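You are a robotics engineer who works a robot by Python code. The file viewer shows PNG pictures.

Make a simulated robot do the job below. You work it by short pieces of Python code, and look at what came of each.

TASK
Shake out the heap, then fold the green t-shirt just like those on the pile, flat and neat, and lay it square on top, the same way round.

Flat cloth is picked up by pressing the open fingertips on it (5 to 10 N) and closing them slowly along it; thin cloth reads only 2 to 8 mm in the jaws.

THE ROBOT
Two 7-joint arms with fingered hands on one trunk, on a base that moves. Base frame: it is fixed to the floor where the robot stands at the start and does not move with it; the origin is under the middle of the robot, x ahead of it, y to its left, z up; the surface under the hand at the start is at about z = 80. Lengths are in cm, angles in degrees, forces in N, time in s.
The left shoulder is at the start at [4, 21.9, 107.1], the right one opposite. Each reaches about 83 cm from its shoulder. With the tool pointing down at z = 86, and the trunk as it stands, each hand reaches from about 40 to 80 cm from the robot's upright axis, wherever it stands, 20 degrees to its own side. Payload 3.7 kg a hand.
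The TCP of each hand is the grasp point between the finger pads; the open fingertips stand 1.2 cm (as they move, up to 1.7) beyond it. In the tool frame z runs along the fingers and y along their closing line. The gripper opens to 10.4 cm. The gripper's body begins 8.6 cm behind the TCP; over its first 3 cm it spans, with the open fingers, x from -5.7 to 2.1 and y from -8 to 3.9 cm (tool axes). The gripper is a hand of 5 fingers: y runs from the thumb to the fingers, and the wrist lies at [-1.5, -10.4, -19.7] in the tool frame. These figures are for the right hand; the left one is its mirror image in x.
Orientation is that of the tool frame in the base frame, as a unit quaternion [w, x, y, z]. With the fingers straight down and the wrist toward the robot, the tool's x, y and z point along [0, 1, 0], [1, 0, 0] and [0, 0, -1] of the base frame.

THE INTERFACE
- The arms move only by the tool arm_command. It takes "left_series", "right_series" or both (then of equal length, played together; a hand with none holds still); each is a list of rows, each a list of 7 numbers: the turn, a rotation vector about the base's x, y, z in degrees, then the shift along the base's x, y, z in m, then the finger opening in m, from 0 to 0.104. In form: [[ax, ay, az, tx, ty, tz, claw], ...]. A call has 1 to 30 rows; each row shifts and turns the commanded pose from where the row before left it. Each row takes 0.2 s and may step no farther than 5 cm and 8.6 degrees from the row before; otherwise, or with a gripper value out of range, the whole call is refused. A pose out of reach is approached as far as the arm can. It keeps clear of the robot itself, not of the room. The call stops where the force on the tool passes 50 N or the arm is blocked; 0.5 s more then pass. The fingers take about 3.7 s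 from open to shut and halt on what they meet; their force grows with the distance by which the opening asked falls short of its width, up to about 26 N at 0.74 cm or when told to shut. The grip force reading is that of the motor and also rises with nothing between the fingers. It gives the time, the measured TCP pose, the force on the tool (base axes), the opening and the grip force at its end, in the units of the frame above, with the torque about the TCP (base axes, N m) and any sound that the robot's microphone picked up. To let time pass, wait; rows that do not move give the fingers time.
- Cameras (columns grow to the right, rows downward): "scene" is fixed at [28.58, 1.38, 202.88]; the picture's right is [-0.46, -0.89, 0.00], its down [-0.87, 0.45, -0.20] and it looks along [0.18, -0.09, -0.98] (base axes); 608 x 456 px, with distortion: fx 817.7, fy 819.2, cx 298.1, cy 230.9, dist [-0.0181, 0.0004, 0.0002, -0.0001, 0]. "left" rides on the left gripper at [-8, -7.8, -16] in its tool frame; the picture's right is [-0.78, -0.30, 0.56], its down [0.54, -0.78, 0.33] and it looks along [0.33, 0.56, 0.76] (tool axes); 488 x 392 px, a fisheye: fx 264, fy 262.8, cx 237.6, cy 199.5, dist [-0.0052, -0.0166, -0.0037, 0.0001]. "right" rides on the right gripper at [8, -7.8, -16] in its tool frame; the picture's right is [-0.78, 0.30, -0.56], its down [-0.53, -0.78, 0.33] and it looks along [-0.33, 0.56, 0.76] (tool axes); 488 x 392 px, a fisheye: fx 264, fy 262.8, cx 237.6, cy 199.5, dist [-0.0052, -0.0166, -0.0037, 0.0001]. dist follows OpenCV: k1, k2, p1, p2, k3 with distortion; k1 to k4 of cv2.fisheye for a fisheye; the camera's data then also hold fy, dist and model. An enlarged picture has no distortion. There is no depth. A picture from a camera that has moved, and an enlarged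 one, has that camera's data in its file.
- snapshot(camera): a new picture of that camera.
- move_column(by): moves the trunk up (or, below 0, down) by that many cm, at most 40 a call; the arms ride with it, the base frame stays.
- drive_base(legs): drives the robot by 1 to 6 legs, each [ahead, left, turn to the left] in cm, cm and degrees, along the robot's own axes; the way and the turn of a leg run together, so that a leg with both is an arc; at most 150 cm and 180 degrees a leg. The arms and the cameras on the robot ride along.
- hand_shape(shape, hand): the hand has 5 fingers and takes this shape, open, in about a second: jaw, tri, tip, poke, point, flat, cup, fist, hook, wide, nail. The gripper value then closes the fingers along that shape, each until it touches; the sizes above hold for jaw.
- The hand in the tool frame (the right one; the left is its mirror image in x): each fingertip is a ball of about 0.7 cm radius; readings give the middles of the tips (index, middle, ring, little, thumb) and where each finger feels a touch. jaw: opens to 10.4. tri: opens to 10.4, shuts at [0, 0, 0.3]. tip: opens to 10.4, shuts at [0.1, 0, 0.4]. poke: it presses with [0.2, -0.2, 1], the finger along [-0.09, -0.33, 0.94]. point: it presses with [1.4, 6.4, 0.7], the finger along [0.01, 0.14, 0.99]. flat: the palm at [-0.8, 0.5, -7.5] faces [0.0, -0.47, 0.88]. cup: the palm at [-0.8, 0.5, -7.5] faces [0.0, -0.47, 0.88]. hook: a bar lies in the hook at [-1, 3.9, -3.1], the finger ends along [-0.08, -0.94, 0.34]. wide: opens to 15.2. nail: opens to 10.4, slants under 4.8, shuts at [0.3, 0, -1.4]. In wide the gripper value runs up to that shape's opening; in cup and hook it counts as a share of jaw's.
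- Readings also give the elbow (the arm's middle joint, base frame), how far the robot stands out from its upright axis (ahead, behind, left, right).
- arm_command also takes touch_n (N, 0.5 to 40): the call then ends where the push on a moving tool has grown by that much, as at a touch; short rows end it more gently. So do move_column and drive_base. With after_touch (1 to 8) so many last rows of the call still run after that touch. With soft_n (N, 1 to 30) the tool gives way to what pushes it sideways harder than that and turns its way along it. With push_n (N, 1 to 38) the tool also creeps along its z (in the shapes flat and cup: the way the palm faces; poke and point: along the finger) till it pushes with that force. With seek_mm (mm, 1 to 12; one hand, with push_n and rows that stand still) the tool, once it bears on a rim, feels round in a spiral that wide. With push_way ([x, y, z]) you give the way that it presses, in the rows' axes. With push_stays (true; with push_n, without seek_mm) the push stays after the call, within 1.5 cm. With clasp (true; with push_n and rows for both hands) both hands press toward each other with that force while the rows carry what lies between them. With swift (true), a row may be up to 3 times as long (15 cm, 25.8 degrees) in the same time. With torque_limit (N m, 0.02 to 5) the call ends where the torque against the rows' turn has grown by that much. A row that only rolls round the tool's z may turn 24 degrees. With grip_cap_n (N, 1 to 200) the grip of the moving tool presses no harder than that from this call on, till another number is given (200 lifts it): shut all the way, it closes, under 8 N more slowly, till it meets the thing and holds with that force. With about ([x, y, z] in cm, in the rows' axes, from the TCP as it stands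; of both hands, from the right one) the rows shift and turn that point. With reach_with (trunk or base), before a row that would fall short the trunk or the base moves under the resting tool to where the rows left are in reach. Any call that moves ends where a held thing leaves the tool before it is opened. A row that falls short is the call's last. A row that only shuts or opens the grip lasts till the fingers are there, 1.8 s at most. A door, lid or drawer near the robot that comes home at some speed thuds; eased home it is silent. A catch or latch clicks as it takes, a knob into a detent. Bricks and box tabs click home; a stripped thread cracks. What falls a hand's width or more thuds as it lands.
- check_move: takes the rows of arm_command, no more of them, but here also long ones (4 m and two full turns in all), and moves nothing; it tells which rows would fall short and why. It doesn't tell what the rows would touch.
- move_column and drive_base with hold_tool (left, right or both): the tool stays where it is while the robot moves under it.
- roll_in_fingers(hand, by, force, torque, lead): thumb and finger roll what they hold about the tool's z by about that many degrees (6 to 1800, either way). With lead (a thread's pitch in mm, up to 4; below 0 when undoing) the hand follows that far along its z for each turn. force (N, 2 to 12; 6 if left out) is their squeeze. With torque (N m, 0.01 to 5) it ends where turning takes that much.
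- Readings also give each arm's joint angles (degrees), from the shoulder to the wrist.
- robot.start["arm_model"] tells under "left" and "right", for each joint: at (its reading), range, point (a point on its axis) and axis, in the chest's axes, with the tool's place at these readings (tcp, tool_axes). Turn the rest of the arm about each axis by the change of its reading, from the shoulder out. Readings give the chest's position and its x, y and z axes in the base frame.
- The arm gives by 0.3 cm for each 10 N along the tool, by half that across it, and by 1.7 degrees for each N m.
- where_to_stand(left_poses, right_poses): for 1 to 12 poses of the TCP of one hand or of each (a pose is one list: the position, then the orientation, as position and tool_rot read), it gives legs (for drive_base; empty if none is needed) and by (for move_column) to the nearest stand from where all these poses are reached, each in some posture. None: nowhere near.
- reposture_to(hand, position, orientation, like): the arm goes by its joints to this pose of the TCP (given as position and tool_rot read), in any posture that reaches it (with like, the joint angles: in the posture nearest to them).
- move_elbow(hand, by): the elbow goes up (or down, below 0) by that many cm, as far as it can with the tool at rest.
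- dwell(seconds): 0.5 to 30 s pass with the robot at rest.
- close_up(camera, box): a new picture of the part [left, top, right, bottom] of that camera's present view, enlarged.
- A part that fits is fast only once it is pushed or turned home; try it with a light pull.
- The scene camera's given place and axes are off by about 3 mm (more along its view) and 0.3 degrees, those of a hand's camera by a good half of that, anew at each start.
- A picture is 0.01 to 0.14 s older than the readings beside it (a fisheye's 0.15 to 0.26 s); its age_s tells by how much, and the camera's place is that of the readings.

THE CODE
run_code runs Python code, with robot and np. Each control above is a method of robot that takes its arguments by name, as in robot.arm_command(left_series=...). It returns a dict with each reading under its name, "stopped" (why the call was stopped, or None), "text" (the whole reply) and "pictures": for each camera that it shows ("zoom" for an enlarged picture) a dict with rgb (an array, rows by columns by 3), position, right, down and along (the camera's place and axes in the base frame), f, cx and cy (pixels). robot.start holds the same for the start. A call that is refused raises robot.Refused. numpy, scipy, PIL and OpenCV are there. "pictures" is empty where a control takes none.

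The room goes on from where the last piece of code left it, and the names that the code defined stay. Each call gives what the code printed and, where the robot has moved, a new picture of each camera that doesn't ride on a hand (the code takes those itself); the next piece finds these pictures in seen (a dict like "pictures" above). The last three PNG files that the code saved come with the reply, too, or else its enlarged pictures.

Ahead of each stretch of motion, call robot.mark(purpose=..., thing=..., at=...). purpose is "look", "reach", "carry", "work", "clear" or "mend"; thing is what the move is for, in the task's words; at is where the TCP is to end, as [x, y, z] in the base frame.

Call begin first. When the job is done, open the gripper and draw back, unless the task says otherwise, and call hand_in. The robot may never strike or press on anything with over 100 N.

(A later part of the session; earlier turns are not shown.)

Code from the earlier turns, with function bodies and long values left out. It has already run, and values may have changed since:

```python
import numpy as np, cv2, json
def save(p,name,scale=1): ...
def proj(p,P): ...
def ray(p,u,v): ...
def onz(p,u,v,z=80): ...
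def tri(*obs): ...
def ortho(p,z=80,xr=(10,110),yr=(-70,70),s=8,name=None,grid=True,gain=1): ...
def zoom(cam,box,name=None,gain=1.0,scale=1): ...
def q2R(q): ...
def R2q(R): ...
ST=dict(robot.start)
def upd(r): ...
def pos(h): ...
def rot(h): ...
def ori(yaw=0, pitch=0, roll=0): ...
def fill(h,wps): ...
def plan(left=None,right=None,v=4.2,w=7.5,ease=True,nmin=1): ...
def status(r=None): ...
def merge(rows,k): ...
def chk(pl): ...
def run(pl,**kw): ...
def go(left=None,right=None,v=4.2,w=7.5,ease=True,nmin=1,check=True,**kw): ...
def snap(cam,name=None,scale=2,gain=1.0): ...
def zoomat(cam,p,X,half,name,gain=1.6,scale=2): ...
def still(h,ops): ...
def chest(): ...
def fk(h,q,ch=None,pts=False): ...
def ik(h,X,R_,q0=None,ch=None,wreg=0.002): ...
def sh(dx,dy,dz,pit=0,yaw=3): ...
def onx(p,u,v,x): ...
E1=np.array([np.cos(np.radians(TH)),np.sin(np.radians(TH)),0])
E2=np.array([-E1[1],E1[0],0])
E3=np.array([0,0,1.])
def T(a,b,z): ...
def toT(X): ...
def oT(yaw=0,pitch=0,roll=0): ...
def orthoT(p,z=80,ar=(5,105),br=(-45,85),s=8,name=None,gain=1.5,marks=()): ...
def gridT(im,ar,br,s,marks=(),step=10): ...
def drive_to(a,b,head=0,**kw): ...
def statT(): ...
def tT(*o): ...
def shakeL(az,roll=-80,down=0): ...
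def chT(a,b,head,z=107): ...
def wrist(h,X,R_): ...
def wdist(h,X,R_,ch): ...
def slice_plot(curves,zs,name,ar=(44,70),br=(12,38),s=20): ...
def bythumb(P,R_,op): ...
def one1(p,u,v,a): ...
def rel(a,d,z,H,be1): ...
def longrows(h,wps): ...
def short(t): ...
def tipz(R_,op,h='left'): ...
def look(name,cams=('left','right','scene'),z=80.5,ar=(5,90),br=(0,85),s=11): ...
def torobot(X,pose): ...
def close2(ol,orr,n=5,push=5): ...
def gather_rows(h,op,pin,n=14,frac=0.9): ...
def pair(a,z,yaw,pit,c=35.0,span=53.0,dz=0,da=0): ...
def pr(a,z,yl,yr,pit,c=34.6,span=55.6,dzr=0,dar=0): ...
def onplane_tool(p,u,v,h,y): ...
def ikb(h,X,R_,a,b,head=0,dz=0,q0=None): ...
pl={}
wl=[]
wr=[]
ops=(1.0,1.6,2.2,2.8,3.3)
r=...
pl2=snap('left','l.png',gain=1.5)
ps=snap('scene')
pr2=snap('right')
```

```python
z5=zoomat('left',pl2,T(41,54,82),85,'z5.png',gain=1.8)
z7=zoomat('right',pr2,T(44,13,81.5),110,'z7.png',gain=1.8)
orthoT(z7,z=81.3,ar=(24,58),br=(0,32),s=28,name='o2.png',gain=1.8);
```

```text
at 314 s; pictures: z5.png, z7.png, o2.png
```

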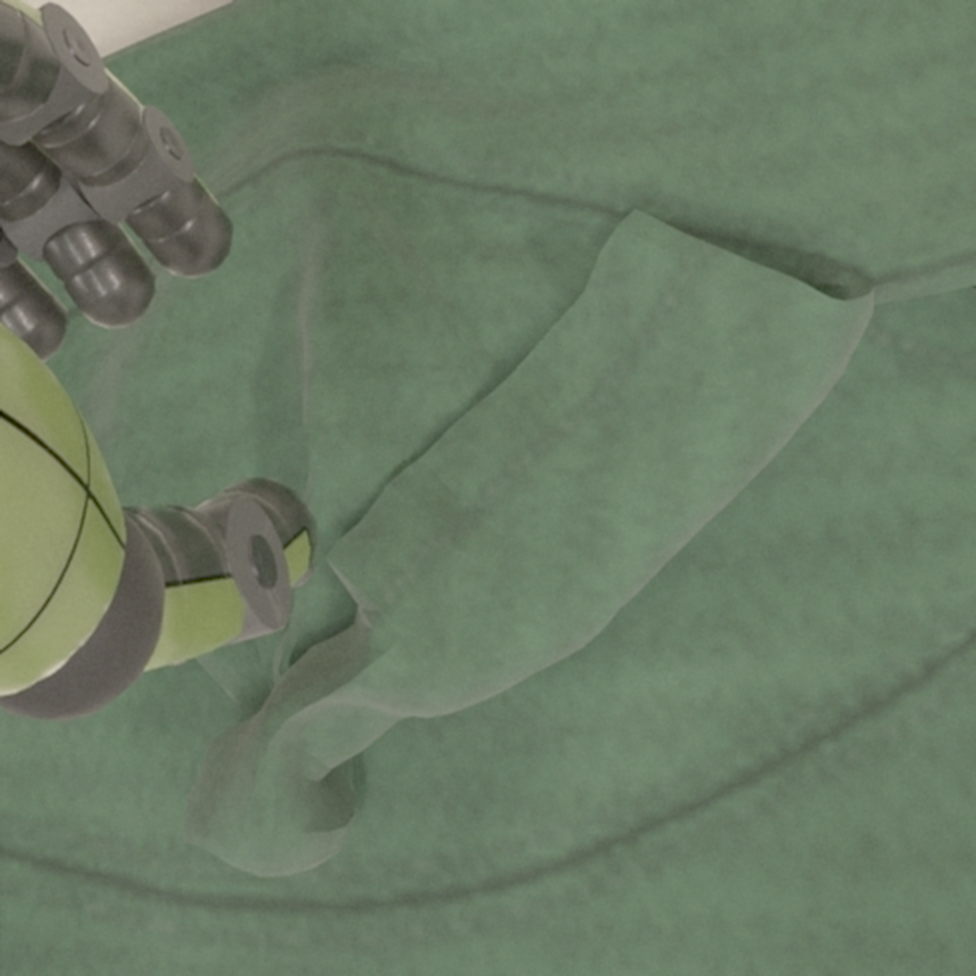

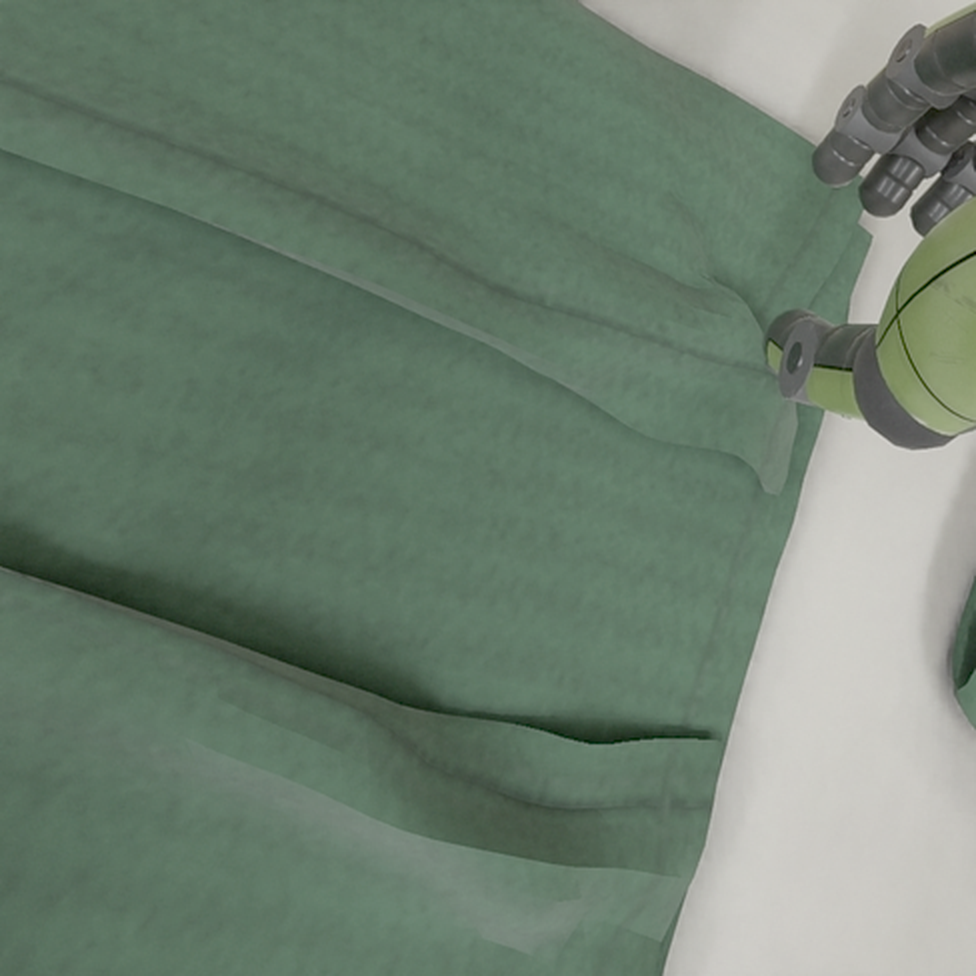

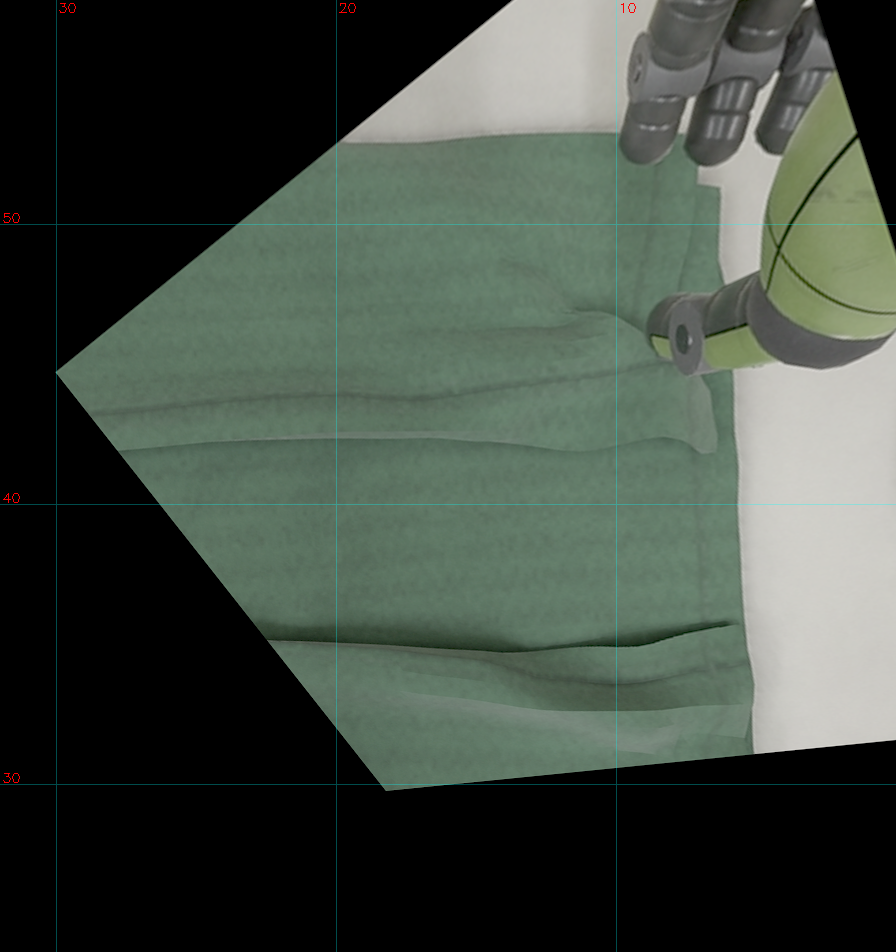

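```python
ya=35; n=np.array([np.cos(np.radians(ya)),np.sin(np.radians(ya))]); op=2.2
Rw=oT(ya,-3); fe=np.array([41.8,52.0]); thumb=fe+n*1.4
Xw=bythumb((thumb[0],thumb[1],82.5),Rw,op); print(toT(Xw),thumb)
robot.mark(purpose='work',thing='far cuff of the green t-shirt',at=(Xw-4*(n[0]*E1+n[1]*E2)).round(1).tolist())
r=go(left=[(Xw+np.array([0,0,2.8]),Rw,op),(Xw,Rw,op)],v=2.0,w=5)
N=14; d=-(n[0]*E1+n[1]*E2)*(10.4-op)/2/N/100
rows=[[0,0,0,0,0,0,op/100]]*4+[[0,0,0,*map(float,d),o/100] for o in np.linspace(op,10.4,N+1)[1:]]
r=run({'left':rows},push_n=2); statT()
robot.mark(purpose='clear',thing='far cuff of the green t-shirt',at=T(42,55,94).round(1).tolist())
r=go(left=[(pos('left')+np.array([0,0,3.5]),Rw,10),(T(43,56,95),oT(5,-5),7.5)],v=2.8,w=6)
statT()
pl2=snap('left','l.png',gain=1.5)
orthoT(pl2,z=81.5,ar=(20,65),br=(25,82),s=16,name='o.png',gain=1.8);
```

```text
[44.43 53.84 82.71] [42.94681286 52.80300701]
rows=7 wall=28.7
rows=18 wall=126.8
t 320.1 stopped None base [-1.63 35.2 ] 0.1 chest z 107.12
  left [41.04 51.56 82.07] F [ 0.4 -0.4  2. ] op 10.17 g 0.1 q [73.4, 40.7, -81.7, 125.2, 46.2, -109.5, 110.8]
  right [47.04 11.01 88.03] F [-0.  -0.2  0.2] op 3.33 g 0.0 q [100.0, 60.9, -99.7, 117.3, -116.0, 68.9, -117.5]
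rows=9 wall=31.5
t 322.7 stopped None base [-1.64 35.2 ] 0.1 chest z 107.07
  left [42.95 55.99 95.  ] F [-0.6 -0.3  0.1] op 7.77 g 0.0 q [97.1, 57.0, -80.5, 122.7, 71.7, -89.7, 69.4]
  right [47.03 11.05 88.04] F [-0.3 -0.4  0. ] op 3.33 g 0.1 q [100.0, 60.9, -99.7, 117.2, -115.9, 68.9, -117.5]
at 323 s; pictures: scene, l.png, o.png
```

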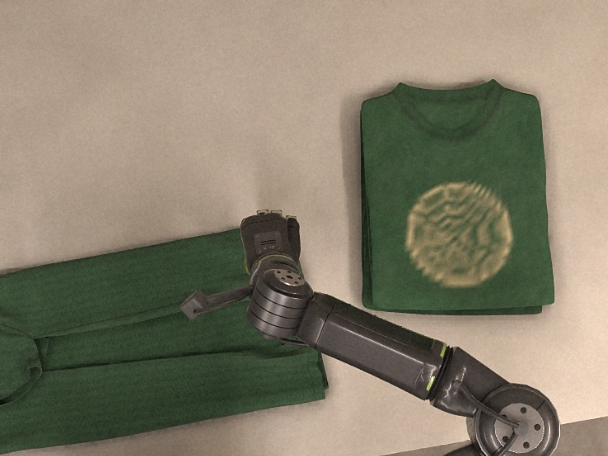

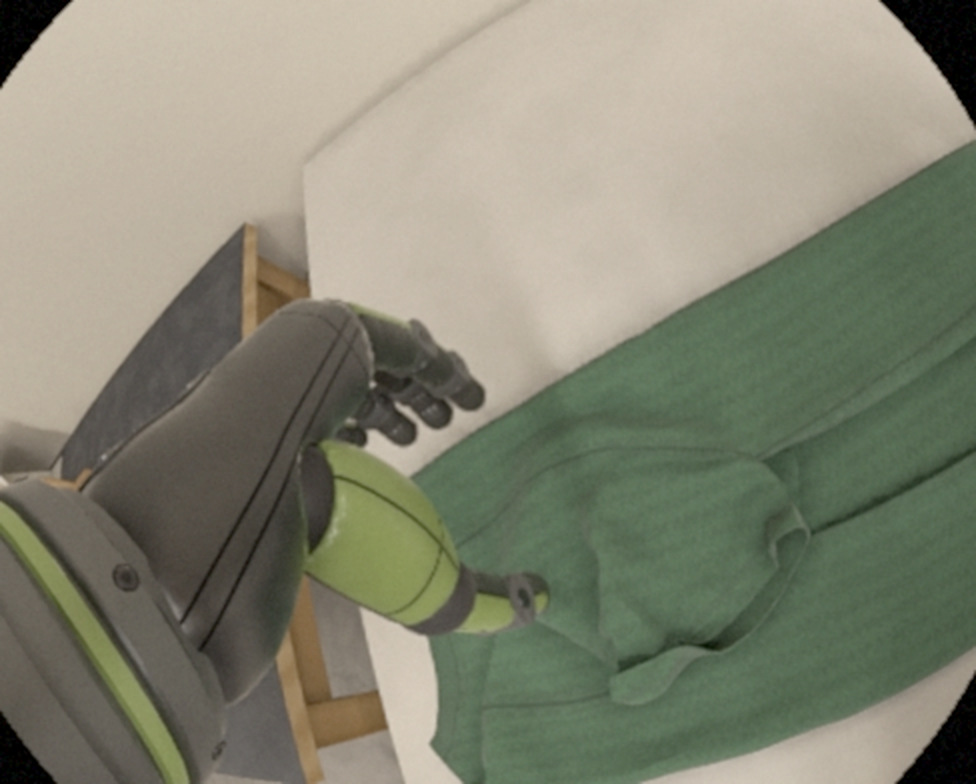

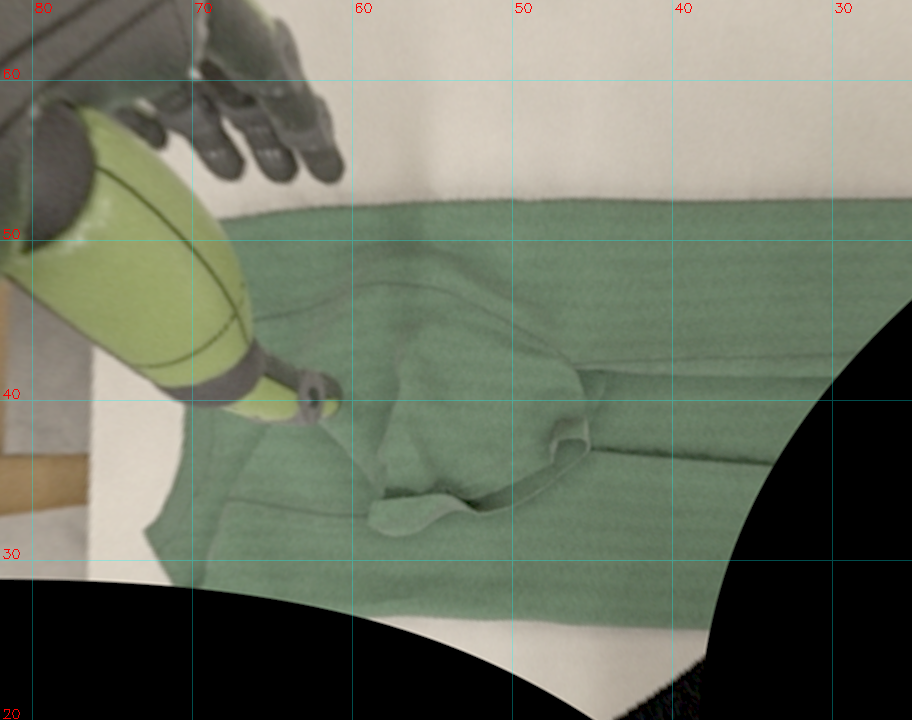

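```python
z5=zoomat('left',pl2,T(39,54,82),85,'z5.png',gain=1.8)
ps=snap('scene'); orthoT(ps,z=81.2,ar=(15,65),br=(-5,60),s=14,name='o.png',gain=1.8);
```

```text
at 323 s; pictures: z5.png, o.png
```

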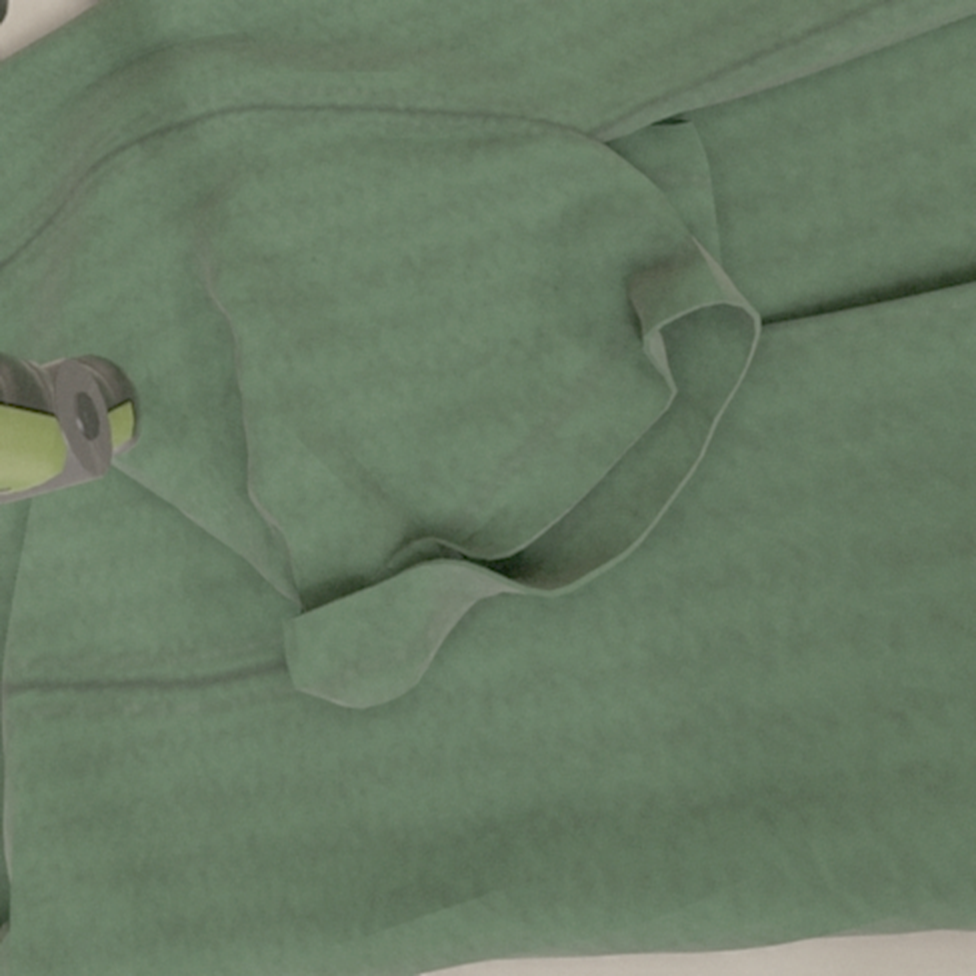

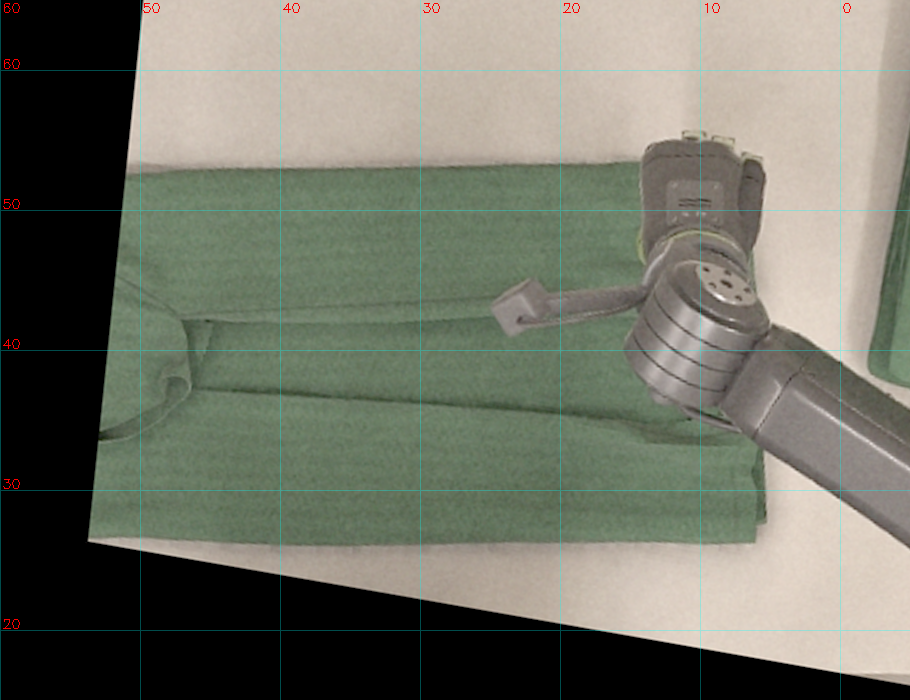

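```python
ya=14; n=np.array([np.cos(np.radians(ya)),np.sin(np.radians(ya))]); op=3.0
Rw=oT(ya,-3); thumb=np.array([35.8,56.3])
Xw=bythumb((thumb[0],thumb[1],82.5),Rw,op); print(toT(Xw),thumb)
robot.mark(purpose='work',thing='far cuff of the green t-shirt',at=(Xw-3.7*(n[0]*E1+n[1]*E2)).round(1).tolist())
N=13; d=-(n[0]*E1+n[1]*E2)*(10.4-op)/2/N/100
wp=[(Xw+np.array([0,0,2.8]),Rw,op),(Xw,Rw,op),(Xw+d*100*N-np.array([0,0,0.8]),Rw,10.4)]
print(robot.check_move(left_series=longrows('left',wp))['text'].split('\n')[0]); print(ik('left',wp[-1][0],Rw))
```

```text
[37.95 56.84 82.68] [35.8 56.3]
every row is in reach
(array([ 83.,  61., -95., 142.,  46., -90.,  97.]), 0.33, 0.9)
at 323 s; pictures: scene
```

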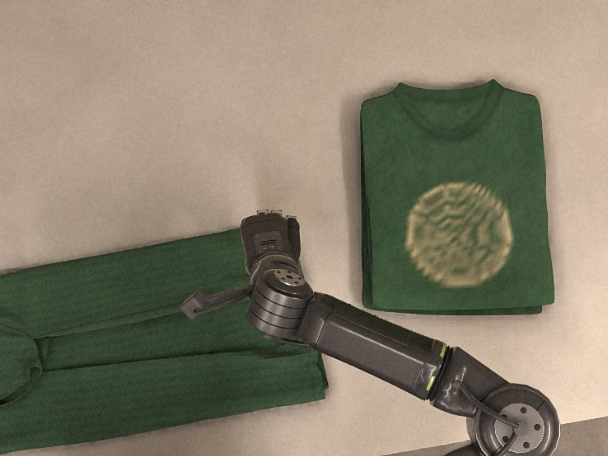

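```python
r=go(left=[(Xw+np.array([0,0,3.2])+0.8*E1,Rw,op),(Xw,Rw,op)],v=2.2,w=5)
rows=[[0,0,0,0,0,0,op/100]]*4+[[0,0,0,*map(float,d),o/100] for o in np.linspace(op,10.4,N+1)[1:]]
r=run({'left':rows},push_n=2); statT()
robot.mark(purpose='clear',thing='far cuff of the green t-shirt',at=T(44,53,95).round(1).tolist())
r=go(left=[(pos('left')+np.array([0,0,3.5])+1.0*E1,Rw,10),(T(44,53,95),oT(-15,-8),7.5)],v=2.8,w=6)
statT()
pl2=snap('left','l.png',gain=1.5)
orthoT(pl2,z=81.5,ar=(15,65),br=(25,82),s=16,name='o.png',gain=1.8);
```

```text
rows=9 wall=15.3
rows=17 wall=132.2
t 328.9 stopped None base [-1.64 35.2 ] 0.1 chest z 107.17
  left [34.38 55.96 82.11] F [-0.3 -0.2  1.5] op 10.15 g 0.0 q [79.6, 61.4, -91.8, 143.6, 44.3, -91.6, 97.0]
  right [47.04 11.05 88.04] F [-0.4 -0.6 -0.1] op 3.33 g 0.1 q [99.9, 60.8, -99.8, 117.1, -116.1, 68.8, -117.5]
rows=9 wall=29.7
t 331.8 stopped None base [-1.64 35.2 ] 0.1 chest z 106.99
  left [43.99 53.09 94.84] F [-0.2 -0.1 -0.2] op 7.8 g 0.2 q [95.8, 53.7, -79.4, 116.3, 78.6, -82.4, 48.2]
  right [47.04 11.04 88.04] F [-0.4 -0.6 -0.1] op 3.33 g 0.0 q [100.1, 60.9, -99.7, 117.3, -115.8, 69.0, -117.6]
at 332 s; pictures: scene, l.png, o.png
```

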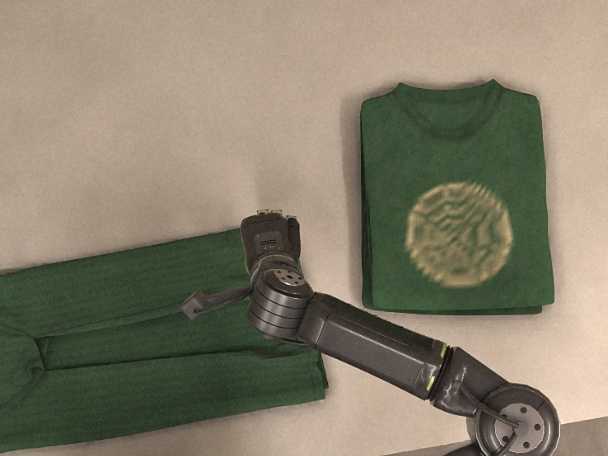

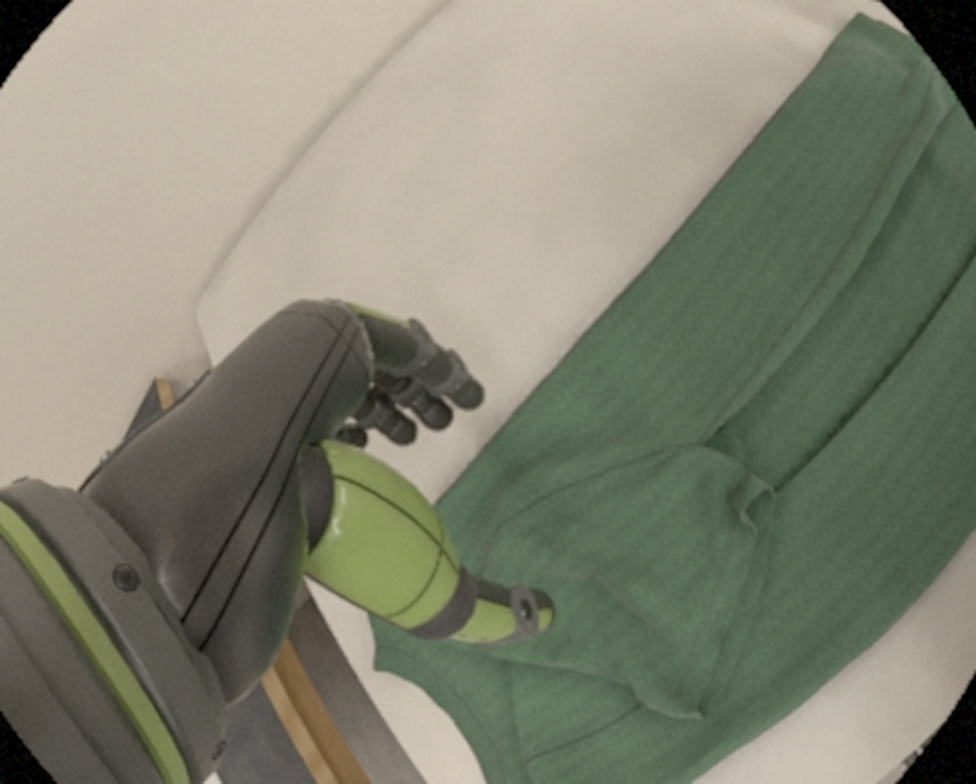

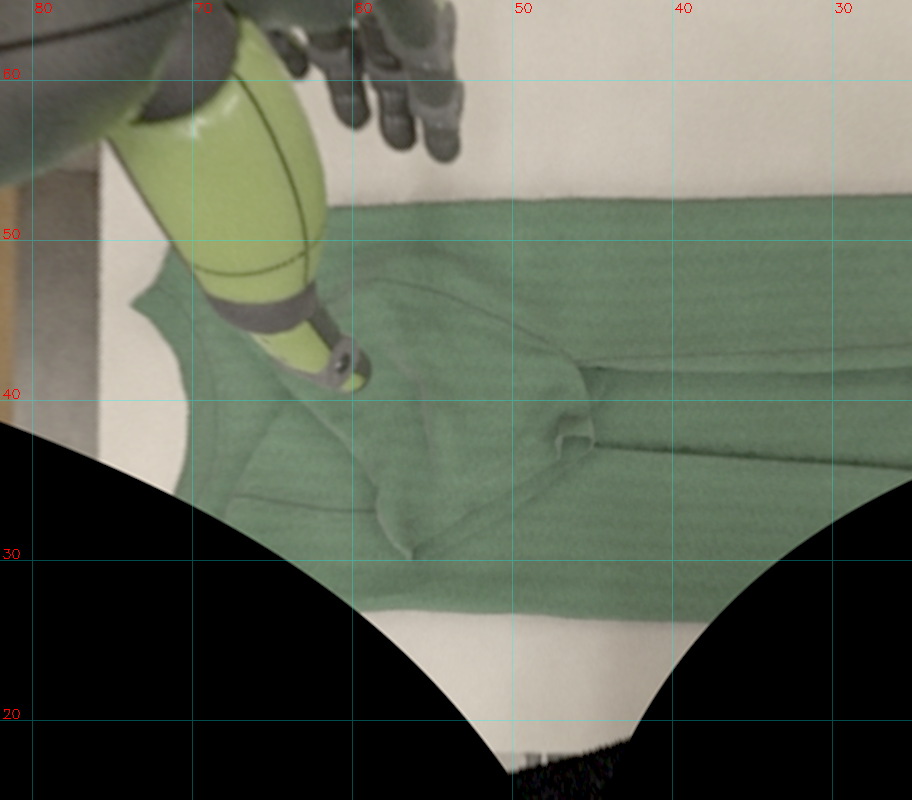

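```python
def seq(h,poses,q0=None):
    q=q0
    for X,R_,bs in poses:
        o=ikb(h,X,R_,*bs,q0=q); q=o[0]; print(' ',h[0],X,bs,*o)
for B1,B2 in [((-7,26,0),(-8,50,0)),((-7,26,0),(-7,44,15))]:
    print('---')
    seq('left',[((46,30,92),oT(-60,0),B1),((50,8,81.3),oT(-98,-3),B1),((50,24,104),oT(-98,0),B1),((50,48,104),oT(-98,0),B2),((49.5,68,84),oT(-98,0),B2)])
    seq('right',[((35,10,90),oT(-35,0),B1),((29,8,81.3),oT(-72,-3),B1),((29,24,104),oT(-72,0),B1),((29,48,104),oT(-72,0),B2),((29.3,68,84),oT(-72,0),B2)])
```

```text
---
  l (46, 30, 92) (-7, 26, 0) [ 86.  32. -75.  90.  88. -66.  -3.] 0.0 0.0 [ 25.  63. 106.] [ 42.  40. 112.]
  l (50, 8, 81.3) (-7, 26, 0) [ 84. -21. -89.  16. 117. -66. -68.] 1.33 4.1 [ 26.  35. 104.] [ 50.  18. 102.]
  l (50, 24, 104) (-7, 26, 0) [105.   1. -82.  31. 124. -91. -62.] 0.0 0.0 [ 28.  46. 116.] [ 53.  34. 124.]
  l (50, 48, 104) (-8, 50, 0) [105.  -4. -82.  19. 124. -94. -68.] 0.0 0.0 [ 26.  68. 115.] [ 53.  58. 124.]
  l (49.5, 68, 84) (-8, 50, 0) [ 84.  31. -85.  51. 121. -82. -81.] 0.0 0.0 [ 24.  86. 104.] [ 52.  78. 103.]
  r (35, 10, 90) (-7, 26, 0) [ 104.   38.  -99.  127. -113.  103.  -59.] 0.0 0.0 [ 22. -14. 113.] [ 26.  15. 110.]
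  r (29, 8, 81.3) (-7, 26, 0) [  91.   34. -103.  127. -106.  112.  -16.] 0.0 0.0 [ 24. -12. 107.] [ 25.  17. 102.]
  r (29, 24, 104) (-7, 26, 0) [ 132.    2. -101.   97.  -62.  113.  -24.] 0.0 0.0 [ 21.   5. 128.] [ 24.  34. 123.]
  r (29, 48, 104) (-8, 50, 0) [ 132.    2. -102.   95.  -64.  113.  -25.] 0.0 0.0 [ 20.  29. 128.] [ 24.  57. 124.]
  r (29.3, 68, 84) (-8, 50, 0) [  89.  -21.  -93.   74. -101.  113.  -16.] 3.18 10.4 [ 25.  41. 106.] [ 24.  70. 105.]
---
  l (46, 30, 92) (-7, 26, 0) [ 86.  32. -75.  90.  88. -66.  -3.] 0.0 0.0 [ 25.  63. 106.] [ 42.  40. 112.]
  l (50, 8, 81.3) (-7, 26, 0) [ 84. -21. -89.  16. 117. -66. -68.] 1.33 4.1 [ 26.  35. 104.] [ 50.  18. 102.]
  l (50, 24, 104) (-7, 26, 0) [105.   1. -82.  31. 124. -91. -62.] 0.0 0.0 [ 28.  46. 116.] [ 53.  34. 124.]
  l (50, 48, 104) (-7, 44, 15) [106. -18. -79.   8. 124. -96. -79.] 1.49 4.6 [ 22.  62. 116.] [ 50.  58. 123.]
  l (49.5, 68, 84) (-7, 44, 15) [  86.   -0.  -82.    8.  117.  -95. -104.] 0.58 1.8 [ 22.  72. 105.] [ 51.  78. 103.]
  r (35, 10, 90) (-7, 26, 0) [ 104.   38.  -99.  127. -113.  103.  -59.] 0.0 0.0 [ 22. -14. 113.] [ 26.  15. 110.]
  r (29, 8, 81.3) (-7, 26, 0) [  91.   34. -103.  127. -106.  112.  -16.] 0.0 0.0 [ 24. -12. 107.] [ 25.  17. 102.]
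  r (29, 24, 104) (-7, 26, 0) [ 132.    2. -101.   97.  -62.  113.  -24.] 0.0 0.0 [ 21.   5. 128.] [ 24.  34. 123.]
  r (29, 48, 104) (-7, 44, 15) [ 135.    5. -107.   97.  -55.  113.  -14.] 0.0 0.0 [ 25.  29. 129.] [ 24.  58. 124.]
  r (29.3, 68, 84) (-7, 44, 15) [ 92. -21. -98.  63. -92. 113. -12.] 1.97 6.9 [ 27.  44. 108.] [ 25.  73. 104.]
at 332 s; pictures: none, as the robot has not moved
```

```python
# reconstruct the left camera at the end of the drag, to place the neighbour's feet and the base outline
Rt=oT(22,-26); Pt=T(6.24,55.79,83.0)
Ri=rot('left').inv(); cam=dict(pl2)
for k in('right','down','along'): cam[k]=Rt.apply(Ri.apply(np.array(pl2[k])))
cam['position']=Pt+Rt.apply(Ri.apply(np.array(pl2['position'])-pos('left')))
def flo(u,v,z): 
    d=ray(cam,u/2,v/2); o=cam['position']; return toT(o+d*(z-o[2])/d[2]).round(0)
print('bars',flo(127,400,2),flo(85,436,2),flo(0,408,2),'leg',flo(92,395,3))
print('base',[flo(u,v,20) for u,v in[(645,560),(790,385),(943,500),(780,700),(700,430)]])
print('neigh corner',flo(95,268,78),flo(0,355,78))
def feas(h,X,R_,a,b,head,dz,q0s):
    best=None
    for q0 in q0s:
        o=ikb(h,X,R_,a,b,head,dz,q0=q0)
        if best is None or o[1]+o[2]/3<best[1]+best[2]/3-0.02: best=o
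    return best
QR=[[95,20,-100,90,-100,90,-40]]; QL=[[84,31,-85,51,110,-70,-70]]
for yR in(-45,-60,-75):
  for (a,b,hd) in[(-5,46,0),(-5,46,10),(-8,52,0),(-11,60,-8)]:
    for dz in(0,10):
        o=feas('right',(28.5,68,81.5),oT(yR,0),a,b,hd,dz,QR); l=feas('left',(49,68,81.5),oT(-100,0),a,b,hd,dz,QL)
        print(yR,(a,b,hd),dz,'R',o[0],o[1],o[2],'L',l[0][[1,3,5]],l[1],l[2])
```

```text
bars [ 36. 216.   2.] [ 28. 257.   2.] [ 64. 397.   2.] leg [ 43. 243.   3.]
base [array([-18.,  57.,  20.]), array([ 5., 31., 20.]), array([-19.,   5.,  20.]), array([-49.,  35.,  20.]), array([ 1., 46., 20.])]
neigh corner [29. 92. 78.] [ 29. 127.  78.]
-45 (-5, 46, 0) 0 R [  78.  -21.  -90.   85. -124.  112.  -36.] 3.91 12.3 L [ 40.  61. -81.] 0.0 0.0
-45 (-5, 46, 0) 10 R [  54.  -21.  -90.   78. -151.  112.  -46.] 3.61 11.4 L [ 36.  53. -75.] 0.0 0.0
-45 (-5, 46, 10) 0 R [  86.  -21.  -96.   78. -110.  113.  -29.] 1.46 5.1 L [ 20.  43. -87.] 0.0 0.0
-45 (-5, 46, 10) 10 R [  64.  -21.  -95.   72. -134.  113.  -35.] 1.37 4.9 L [ 14.  29. -82.] 0.0 0.0
-45 (-8, 52, 0) 0 R [  84.  -21.  -96.   81. -116.  113.  -37.] 1.0 3.5 L [ 29.  51. -81.] 0.0 0.0
-45 (-8, 52, 0) 10 R [  62.  -21.  -95.   74. -141.  113.  -44.] 0.83 3.0 L [ 24.  41. -76.] 0.0 0.0
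-45 (-11, 60, -8) 0 R [  96.  -20. -106.   84. -105.  101.  -39.] 0.0 0.0 L [ 30.  52. -76.] 0.0 0.0
-45 (-11, 60, -8) 10 R [  79.  -21. -111.   78. -120.  100.  -40.] 0.0 0.0 L [ 24.  41. -71.] 0.0 0.0
-60 (-5, 46, 0) 0 R [  80.  -21.  -90.   82. -114.  112.  -23.] 4.69 14.8 L [ 40.  61. -81.] 0.0 0.0
-60 (-5, 46, 0) 10 R [  58.  -21.  -90.   76. -141.  113.  -30.] 4.51 14.2 L [ 36.  53. -75.] 0.0 0.0
-60 (-5, 46, 10) 0 R [  87.  -21.  -96.   75. -102.  113.  -17.] 2.13 7.4 L [ 20.  43. -87.] 0.0 0.0
-60 (-5, 46, 10) 10 R [  66.  -21.  -95.   69. -125.  113.  -22.] 2.13 7.4 L [ 14.  29. -82.] 0.0 0.0
-60 (-8, 52, 0) 0 R [  86.  -21.  -96.   78. -108.  113.  -24.] 1.79 6.2 L [ 29.  51. -81.] 0.0 0.0
-60 (-8, 52, 0) 10 R [  65.  -21.  -96.   71. -131.  113.  -30.] 1.7 6.1 L [ 24.  41. -76.] 0.0 0.0
-60 (-11, 60, -8) 0 R [  88.  -21.  -99.   78. -109.  113.  -32.] 0.28 1.0 L [ 30.  52. -76.] 0.0 0.0
-60 (-11, 60, -8) 10 R [  67.  -21.  -98.   70. -132.  113.  -38.] 0.22 0.8 L [ 24.  41. -71.] 0.0 0.0
-75 (-5, 46, 0) 0 R [  81.  -21.  -90.   78. -105.  112.   -9.] 5.25 16.5 L [ 40.  61. -81.] 0.0 0.0
-75 (-5, 46, 0) 10 R [  61.  -21.  -90.   73. -129.  112.  -15.] 5.16 16.3 L [ 36.  53. -75.] 0.0 0.0
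-75 (-5, 46, 10) 0 R [ 87. -21. -95.  70. -95. 113.  -5.] 2.6 8.9 L [ 20.  43. -87.] 0.0 0.0
-75 (-5, 46, 10) 10 R [  67.  -21.  -94.   65. -117.  113.   -9.] 2.71 9.1 L [ 14.  29. -82.] 0.0 0.0
-75 (-8, 52, 0) 0 R [  87.  -21.  -96.   74. -100.  113.  -12.] 2.38 8.2 L [ 29.  51. -81.] 0.0 0.0
-75 (-8, 52, 0) 10 R [  67.  -21.  -95.   68. -122.  113.  -17.] 2.4 8.3 L [ 24.  41. -76.] 0.0 0.0
-75 (-11, 60, -8) 0 R [  89.  -21.  -99.   74. -101.  113.  -20.] 0.99 3.6 L [ 30.  52. -76.] 0.0 0.0
-75 (-11, 60, -8) 10 R [  68.  -21.  -98.   67. -124.  113.  -25.] 1.01 3.7 L [ 24.  41. -71.] 0.0 0.0
at 332 s; pictures: none, as the robot has not moved
```

```python
B1=(-6,19,0); B2=(-6,46,0)
seq('left',[((48,25,94),oT(-60,-3),B1),((50.4,7.5,81.3),oT(-98,-3),B1),((50.4,8,105),oT(-98,0),B1),((50.2,35,105),oT(-98,0),B2),((49.5,56.5,84),oT(-98,0),B2)])
seq('right',[((35,2,91),oT(-40,-3),B1),((28.7,7.5,81.3),oT(-80,-3),B1),((28.7,8,105),oT(-80,0),B1),((28.7,35,105),oT(-80,-10),B2),((29.3,56.5,84),oT(-72,0),B2)])
dx=np.array([-1.64+6,35.2-19,0])
wl=[(T(50,38,95),oT(-55,-5),6),(T(*(np.array([50.4,8,90])+dx)),oT(-98,-3),5.2)]
wr=[(T(38,16,91),oT(-42,-3),4.5),(T(*(np.array([28.7,8,90])+dx)),oT(-80,-3),5.2)]
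print(robot.check_move(left_series=longrows('left',wl),right_series=longrows('right',wr))['text'])
```

```text
l (48, 25, 94) (-6, 19, 0) [ 88.  31. -73.  85.  91. -72.  -6.] 0.0 0.0 [ 26.  55. 107.] [ 45.  34. 114.]
  l (50.4, 7.5, 81.3) (-6, 19, 0) [ 80. -12. -70.  25.  97. -75. -67.] 0.01 0.0 [ 28.  32. 102.] [ 53.  17. 102.]
  l (50.4, 8, 105) (-6, 19, 0) [106. -18. -56.   8.  98. -93. -65.] 0.53 1.7 [ 26.  29. 116.] [ 52.  19. 125.]
  l (50.2, 35, 105) (-6, 46, 0) [106. -18. -55.   8.  97. -93. -65.] 0.45 1.4 [ 26.  56. 116.] [ 52.  46. 125.]
  l (49.5, 56.5, 84) (-6, 46, 0) [ 71.  24. -57.  61.  96. -87. -66.] 0.0 0.0 [26. 79. 98.] [ 53.  67. 104.]
  r (35, 2, 91) (-6, 19, 0) [ 107.   40.  -99.  127. -107.  103.  -56.] 0.0 0.0 [ 23. -22. 114.] [ 27.   7. 112.]
  r (28.7, 7.5, 81.3) (-6, 19, 0) [  93.   20. -104.  119.  -94.  111.   -0.] 0.0 0.0 [ 28. -12. 108.] [ 26.  16. 102.]
  r (28.7, 8, 105) (-6, 19, 0) [ 137.   17. -106.  109.  -59.  113.  -20.] 0.0 0.0 [ 19. -11. 129.] [ 26.  18. 124.]
  r (28.7, 35, 105) (-6, 46, 0) [ 136.   23. -103.  110.  -58.  109.  -22.] 0.0 0.0 [ 19.  13. 128.] [ 26.  42. 126.]
  r (29.3, 56.5, 84) (-6, 46, 0) [  97.  -21. -102.   79.  -87.  113.  -10.] 0.12 0.5 [ 27.  37. 110.] [ 25.  66. 104.]
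every row is in reach
left fingertips at the last pose, as now bent (base frame): [[57.0, 2.8, 89.5], [58.6, 2.1, 89.5], [60.1, 1.3, 89.9], [61.4, 0.5, 91.3], [61.5, 10.7, 90.0]]
right fingertips at the last pose, as now bent (base frame): [[39.1, 10.6, 89.4], [37.4, 10.9, 89.4], [35.7, 11.0, 89.8], [34.2, 10.9, 91.0], [39.0, 15.6, 89.8]]
at 332 s; pictures: scene
```

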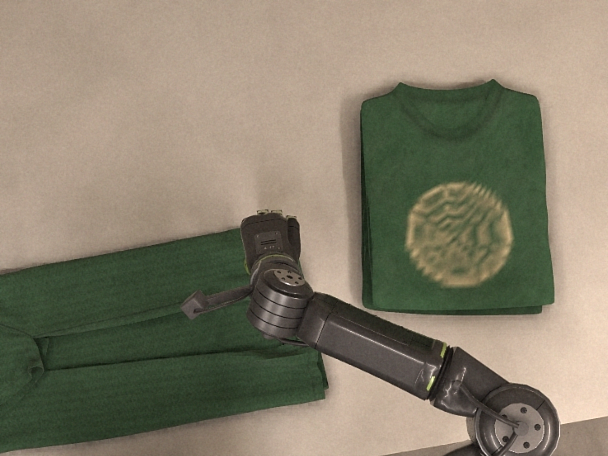

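```python
dx=np.array([-1.64+4.8,35.2-18,0])
robot.mark(purpose='reach',thing='hem of the green t-shirt',at=T(50.4,7.5,88).round(1).tolist())
wl=[(T(49,39,94),oT(-55,-5),6),(T(*(np.array([50.4,7.5,88.5])+dx)),oT(-97,-3),5.4)]
wr=[(T(38,16,90.5),oT(-38,-3),4.5),(T(*(np.array([29.5,7.5,88.5])+dx)),oT(-72,-3),5.4)]
r=go(left=wl,right=wr,v=4.0,w=7)
r=drive_to(-4.8,18,0)
statT()
pl2=snap('left','l.png',gain=1.5); pr2=snap('right','r.png',gain=1.5)
ps=snap('scene')
```

```text
rows=14 wall=8.5
wall 4
t 337.4 stopped None base [-4.96 18.07] -0.2 chest z 107.19
  left [50.31  7.53 88.46] F [-0.  -0.2  0.3] op 5.45 g 0.0 q [86.1, -4.0, -74.8, 42.3, 102.6, -76.3, -53.8]
  right [29.35  7.64 88.5 ] F [-0.7 -0.3  0. ] op 5.3 g 0.1 q [119.3, 14.8, -113.8, 123.1, -78.0, 96.3, -8.6]
at 337 s; pictures: scene, l.png, r.png
```

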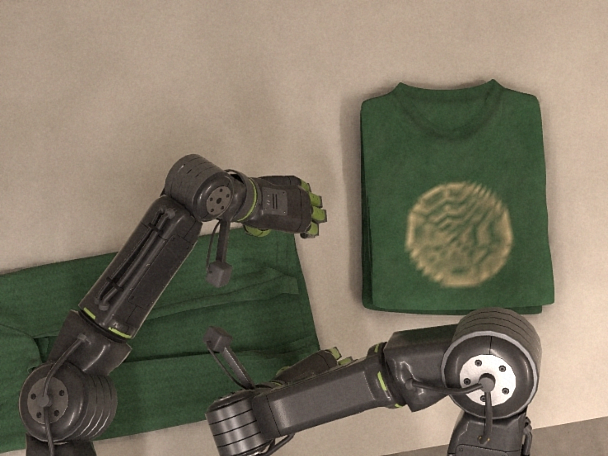

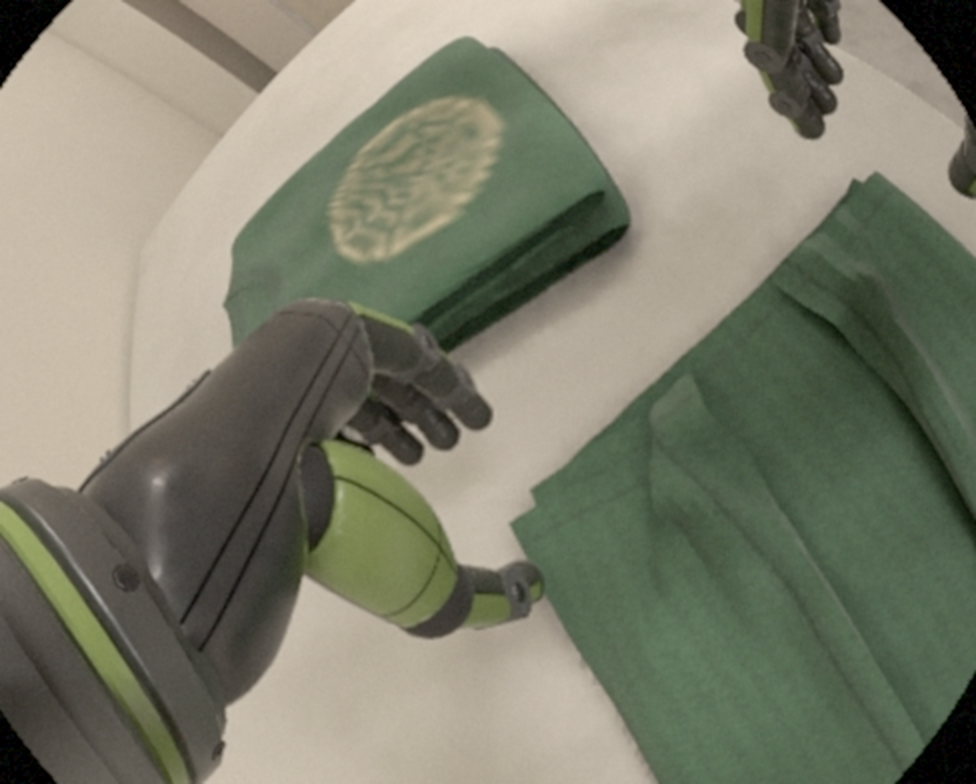

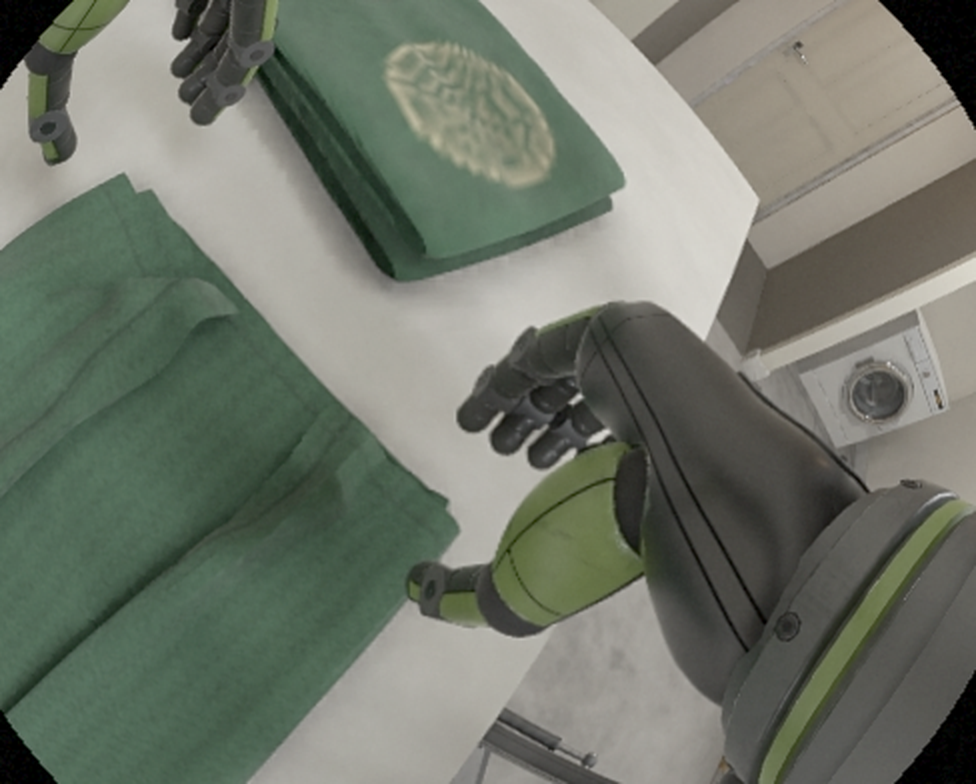

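```python
zl=zoom('left',[200,0,488,330],None); zr=zoom('right',[0,0,330,330],None)
orthoT(zl,z=81,ar=(22,58),br=(-2,26),s=26,name='o.png',gain=1.8);
orthoT(zr,z=81,ar=(22,58),br=(-2,26),s=26,name='o2.png',gain=1.8);
for nm,a,b in [('far flap corner',(511,523),(125,173)),('far inner corner',(531,491),(152,190)),('near flap corner',(876,173),(459,532)),('near inner',(853,181),(449,499)),('pile top near-left',(603,192),(427,257)),('pile top near-right',(470,37),(625,182)),('pile low near-left',(629,226),(398,280))]:
    print(nm,tT((pl2,*a),(pr2,*b)))
```

```text
far flap corner (array([53.31,  6.09, 80.25]), array([0.29, 0.29]))
far inner corner (array([51.64,  5.06, 79.64]), array([0.3, 0.3]))
near flap corner (array([25.91,  5.14, 81.44]), array([0.31, 0.31]))
near inner (array([27.63,  4.58, 81.84]), array([0.18, 0.18]))
pile top near-left (array([38.08, -4.45, 82.82]), array([0.41, 0.41]))
pile top near-right (array([ 33.95, -27.76,  84.16]), array([0.33, 0.33]))
pile low near-left (array([38.18, -3.08, 80.91]), array([0.29, 0.29]))
at 337 s; pictures: o.png, o2.png
```

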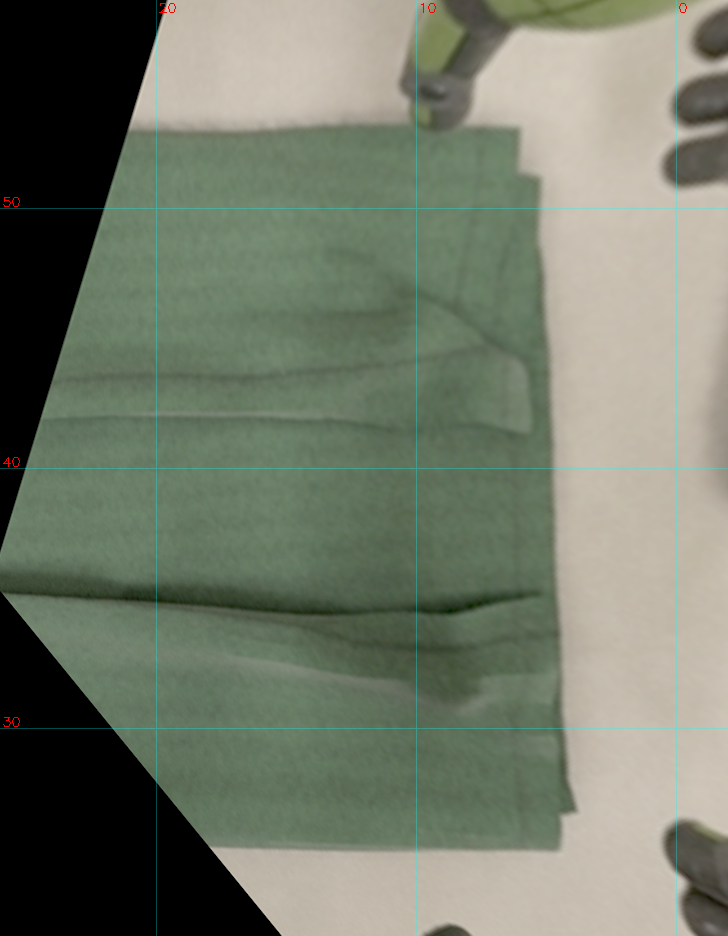

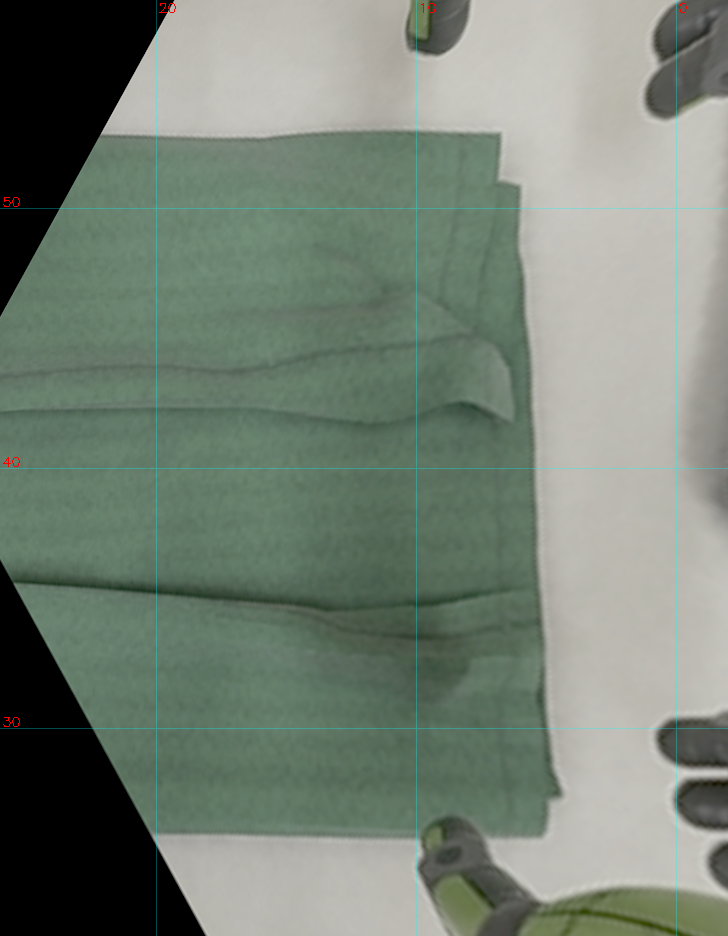

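```python
op=5.4
RL=oT(-96,-4.5); RR=oT(-73,-4.5)
robot.mark(purpose='reach',thing='hem of the green t-shirt',at=T(50.6,9.9,81.3).round(1).tolist())
r=go(left=[(T(50.3,7.4,82.1),RL,op)],right=[(T(29.4,6.5,81.8),RR,op)],v=1.6,w=5)
def gather2(h,op,pin,n=12,dz=0.25):
    rows=gather_rows(h,op,pin,n=n); rows=[list(x) for x in rows]
    for i in range(n): rows[i][5]-=dz/100/n
    return rows
pl={h:[[0,0,0,0,0,0,op/100]]*4+gather2(h,op,'thumb') for h in('left','right')}
r=run(pl,push_n=1.5); statT(); print(ST['left_fingertips'],ST['right_fingertips'])
print([l for l in r['text'].split('\n') if 'reach' in l])
pl2=snap('left'); z5=zoomat('left',pl2,pos('left'),70,'z5.png',gain=1.8)
pr2=snap('right'); z7=zoomat('right',pr2,pos('right'),70,'z7.png',gain=1.8)
```

```text
rows=7 wall=34.9
rows=18 wall=129.3
t 344.1 stopped None base [-4.96 18.07] -0.1 chest z 107.13
  left [50.53 10.09 81.7 ] F [-0.2 -0.5  1.8] op 0.75 g 26.0 q [82.4, 0.0, -83.8, 45.4, 106.5, -69.3, -56.1]
  right [28.72  8.99 81.35] F [ 0.6 -0.8  2.2] op 0.83 g 25.7 q [109.9, 10.4, -119.0, 122.2, -86.7, 91.3, -1.3]
[[-0.6, 1.32, 0.45], [1.09, 0.93, 0.15], [2.67, 0.7, 0.14], [4.19, 0.92, -1.24], [-0.1, 0.44, -0.36]] [[0.5, 1.47, 0.46], [-1.11, 1.18, 0.21], [-2.82, 0.76, -0.08], [-4.27, 1.0, -1.26], [0.18, 0.1, -0.14]]
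[]
at 344 s; pictures: scene, z5.png, z7.png
```

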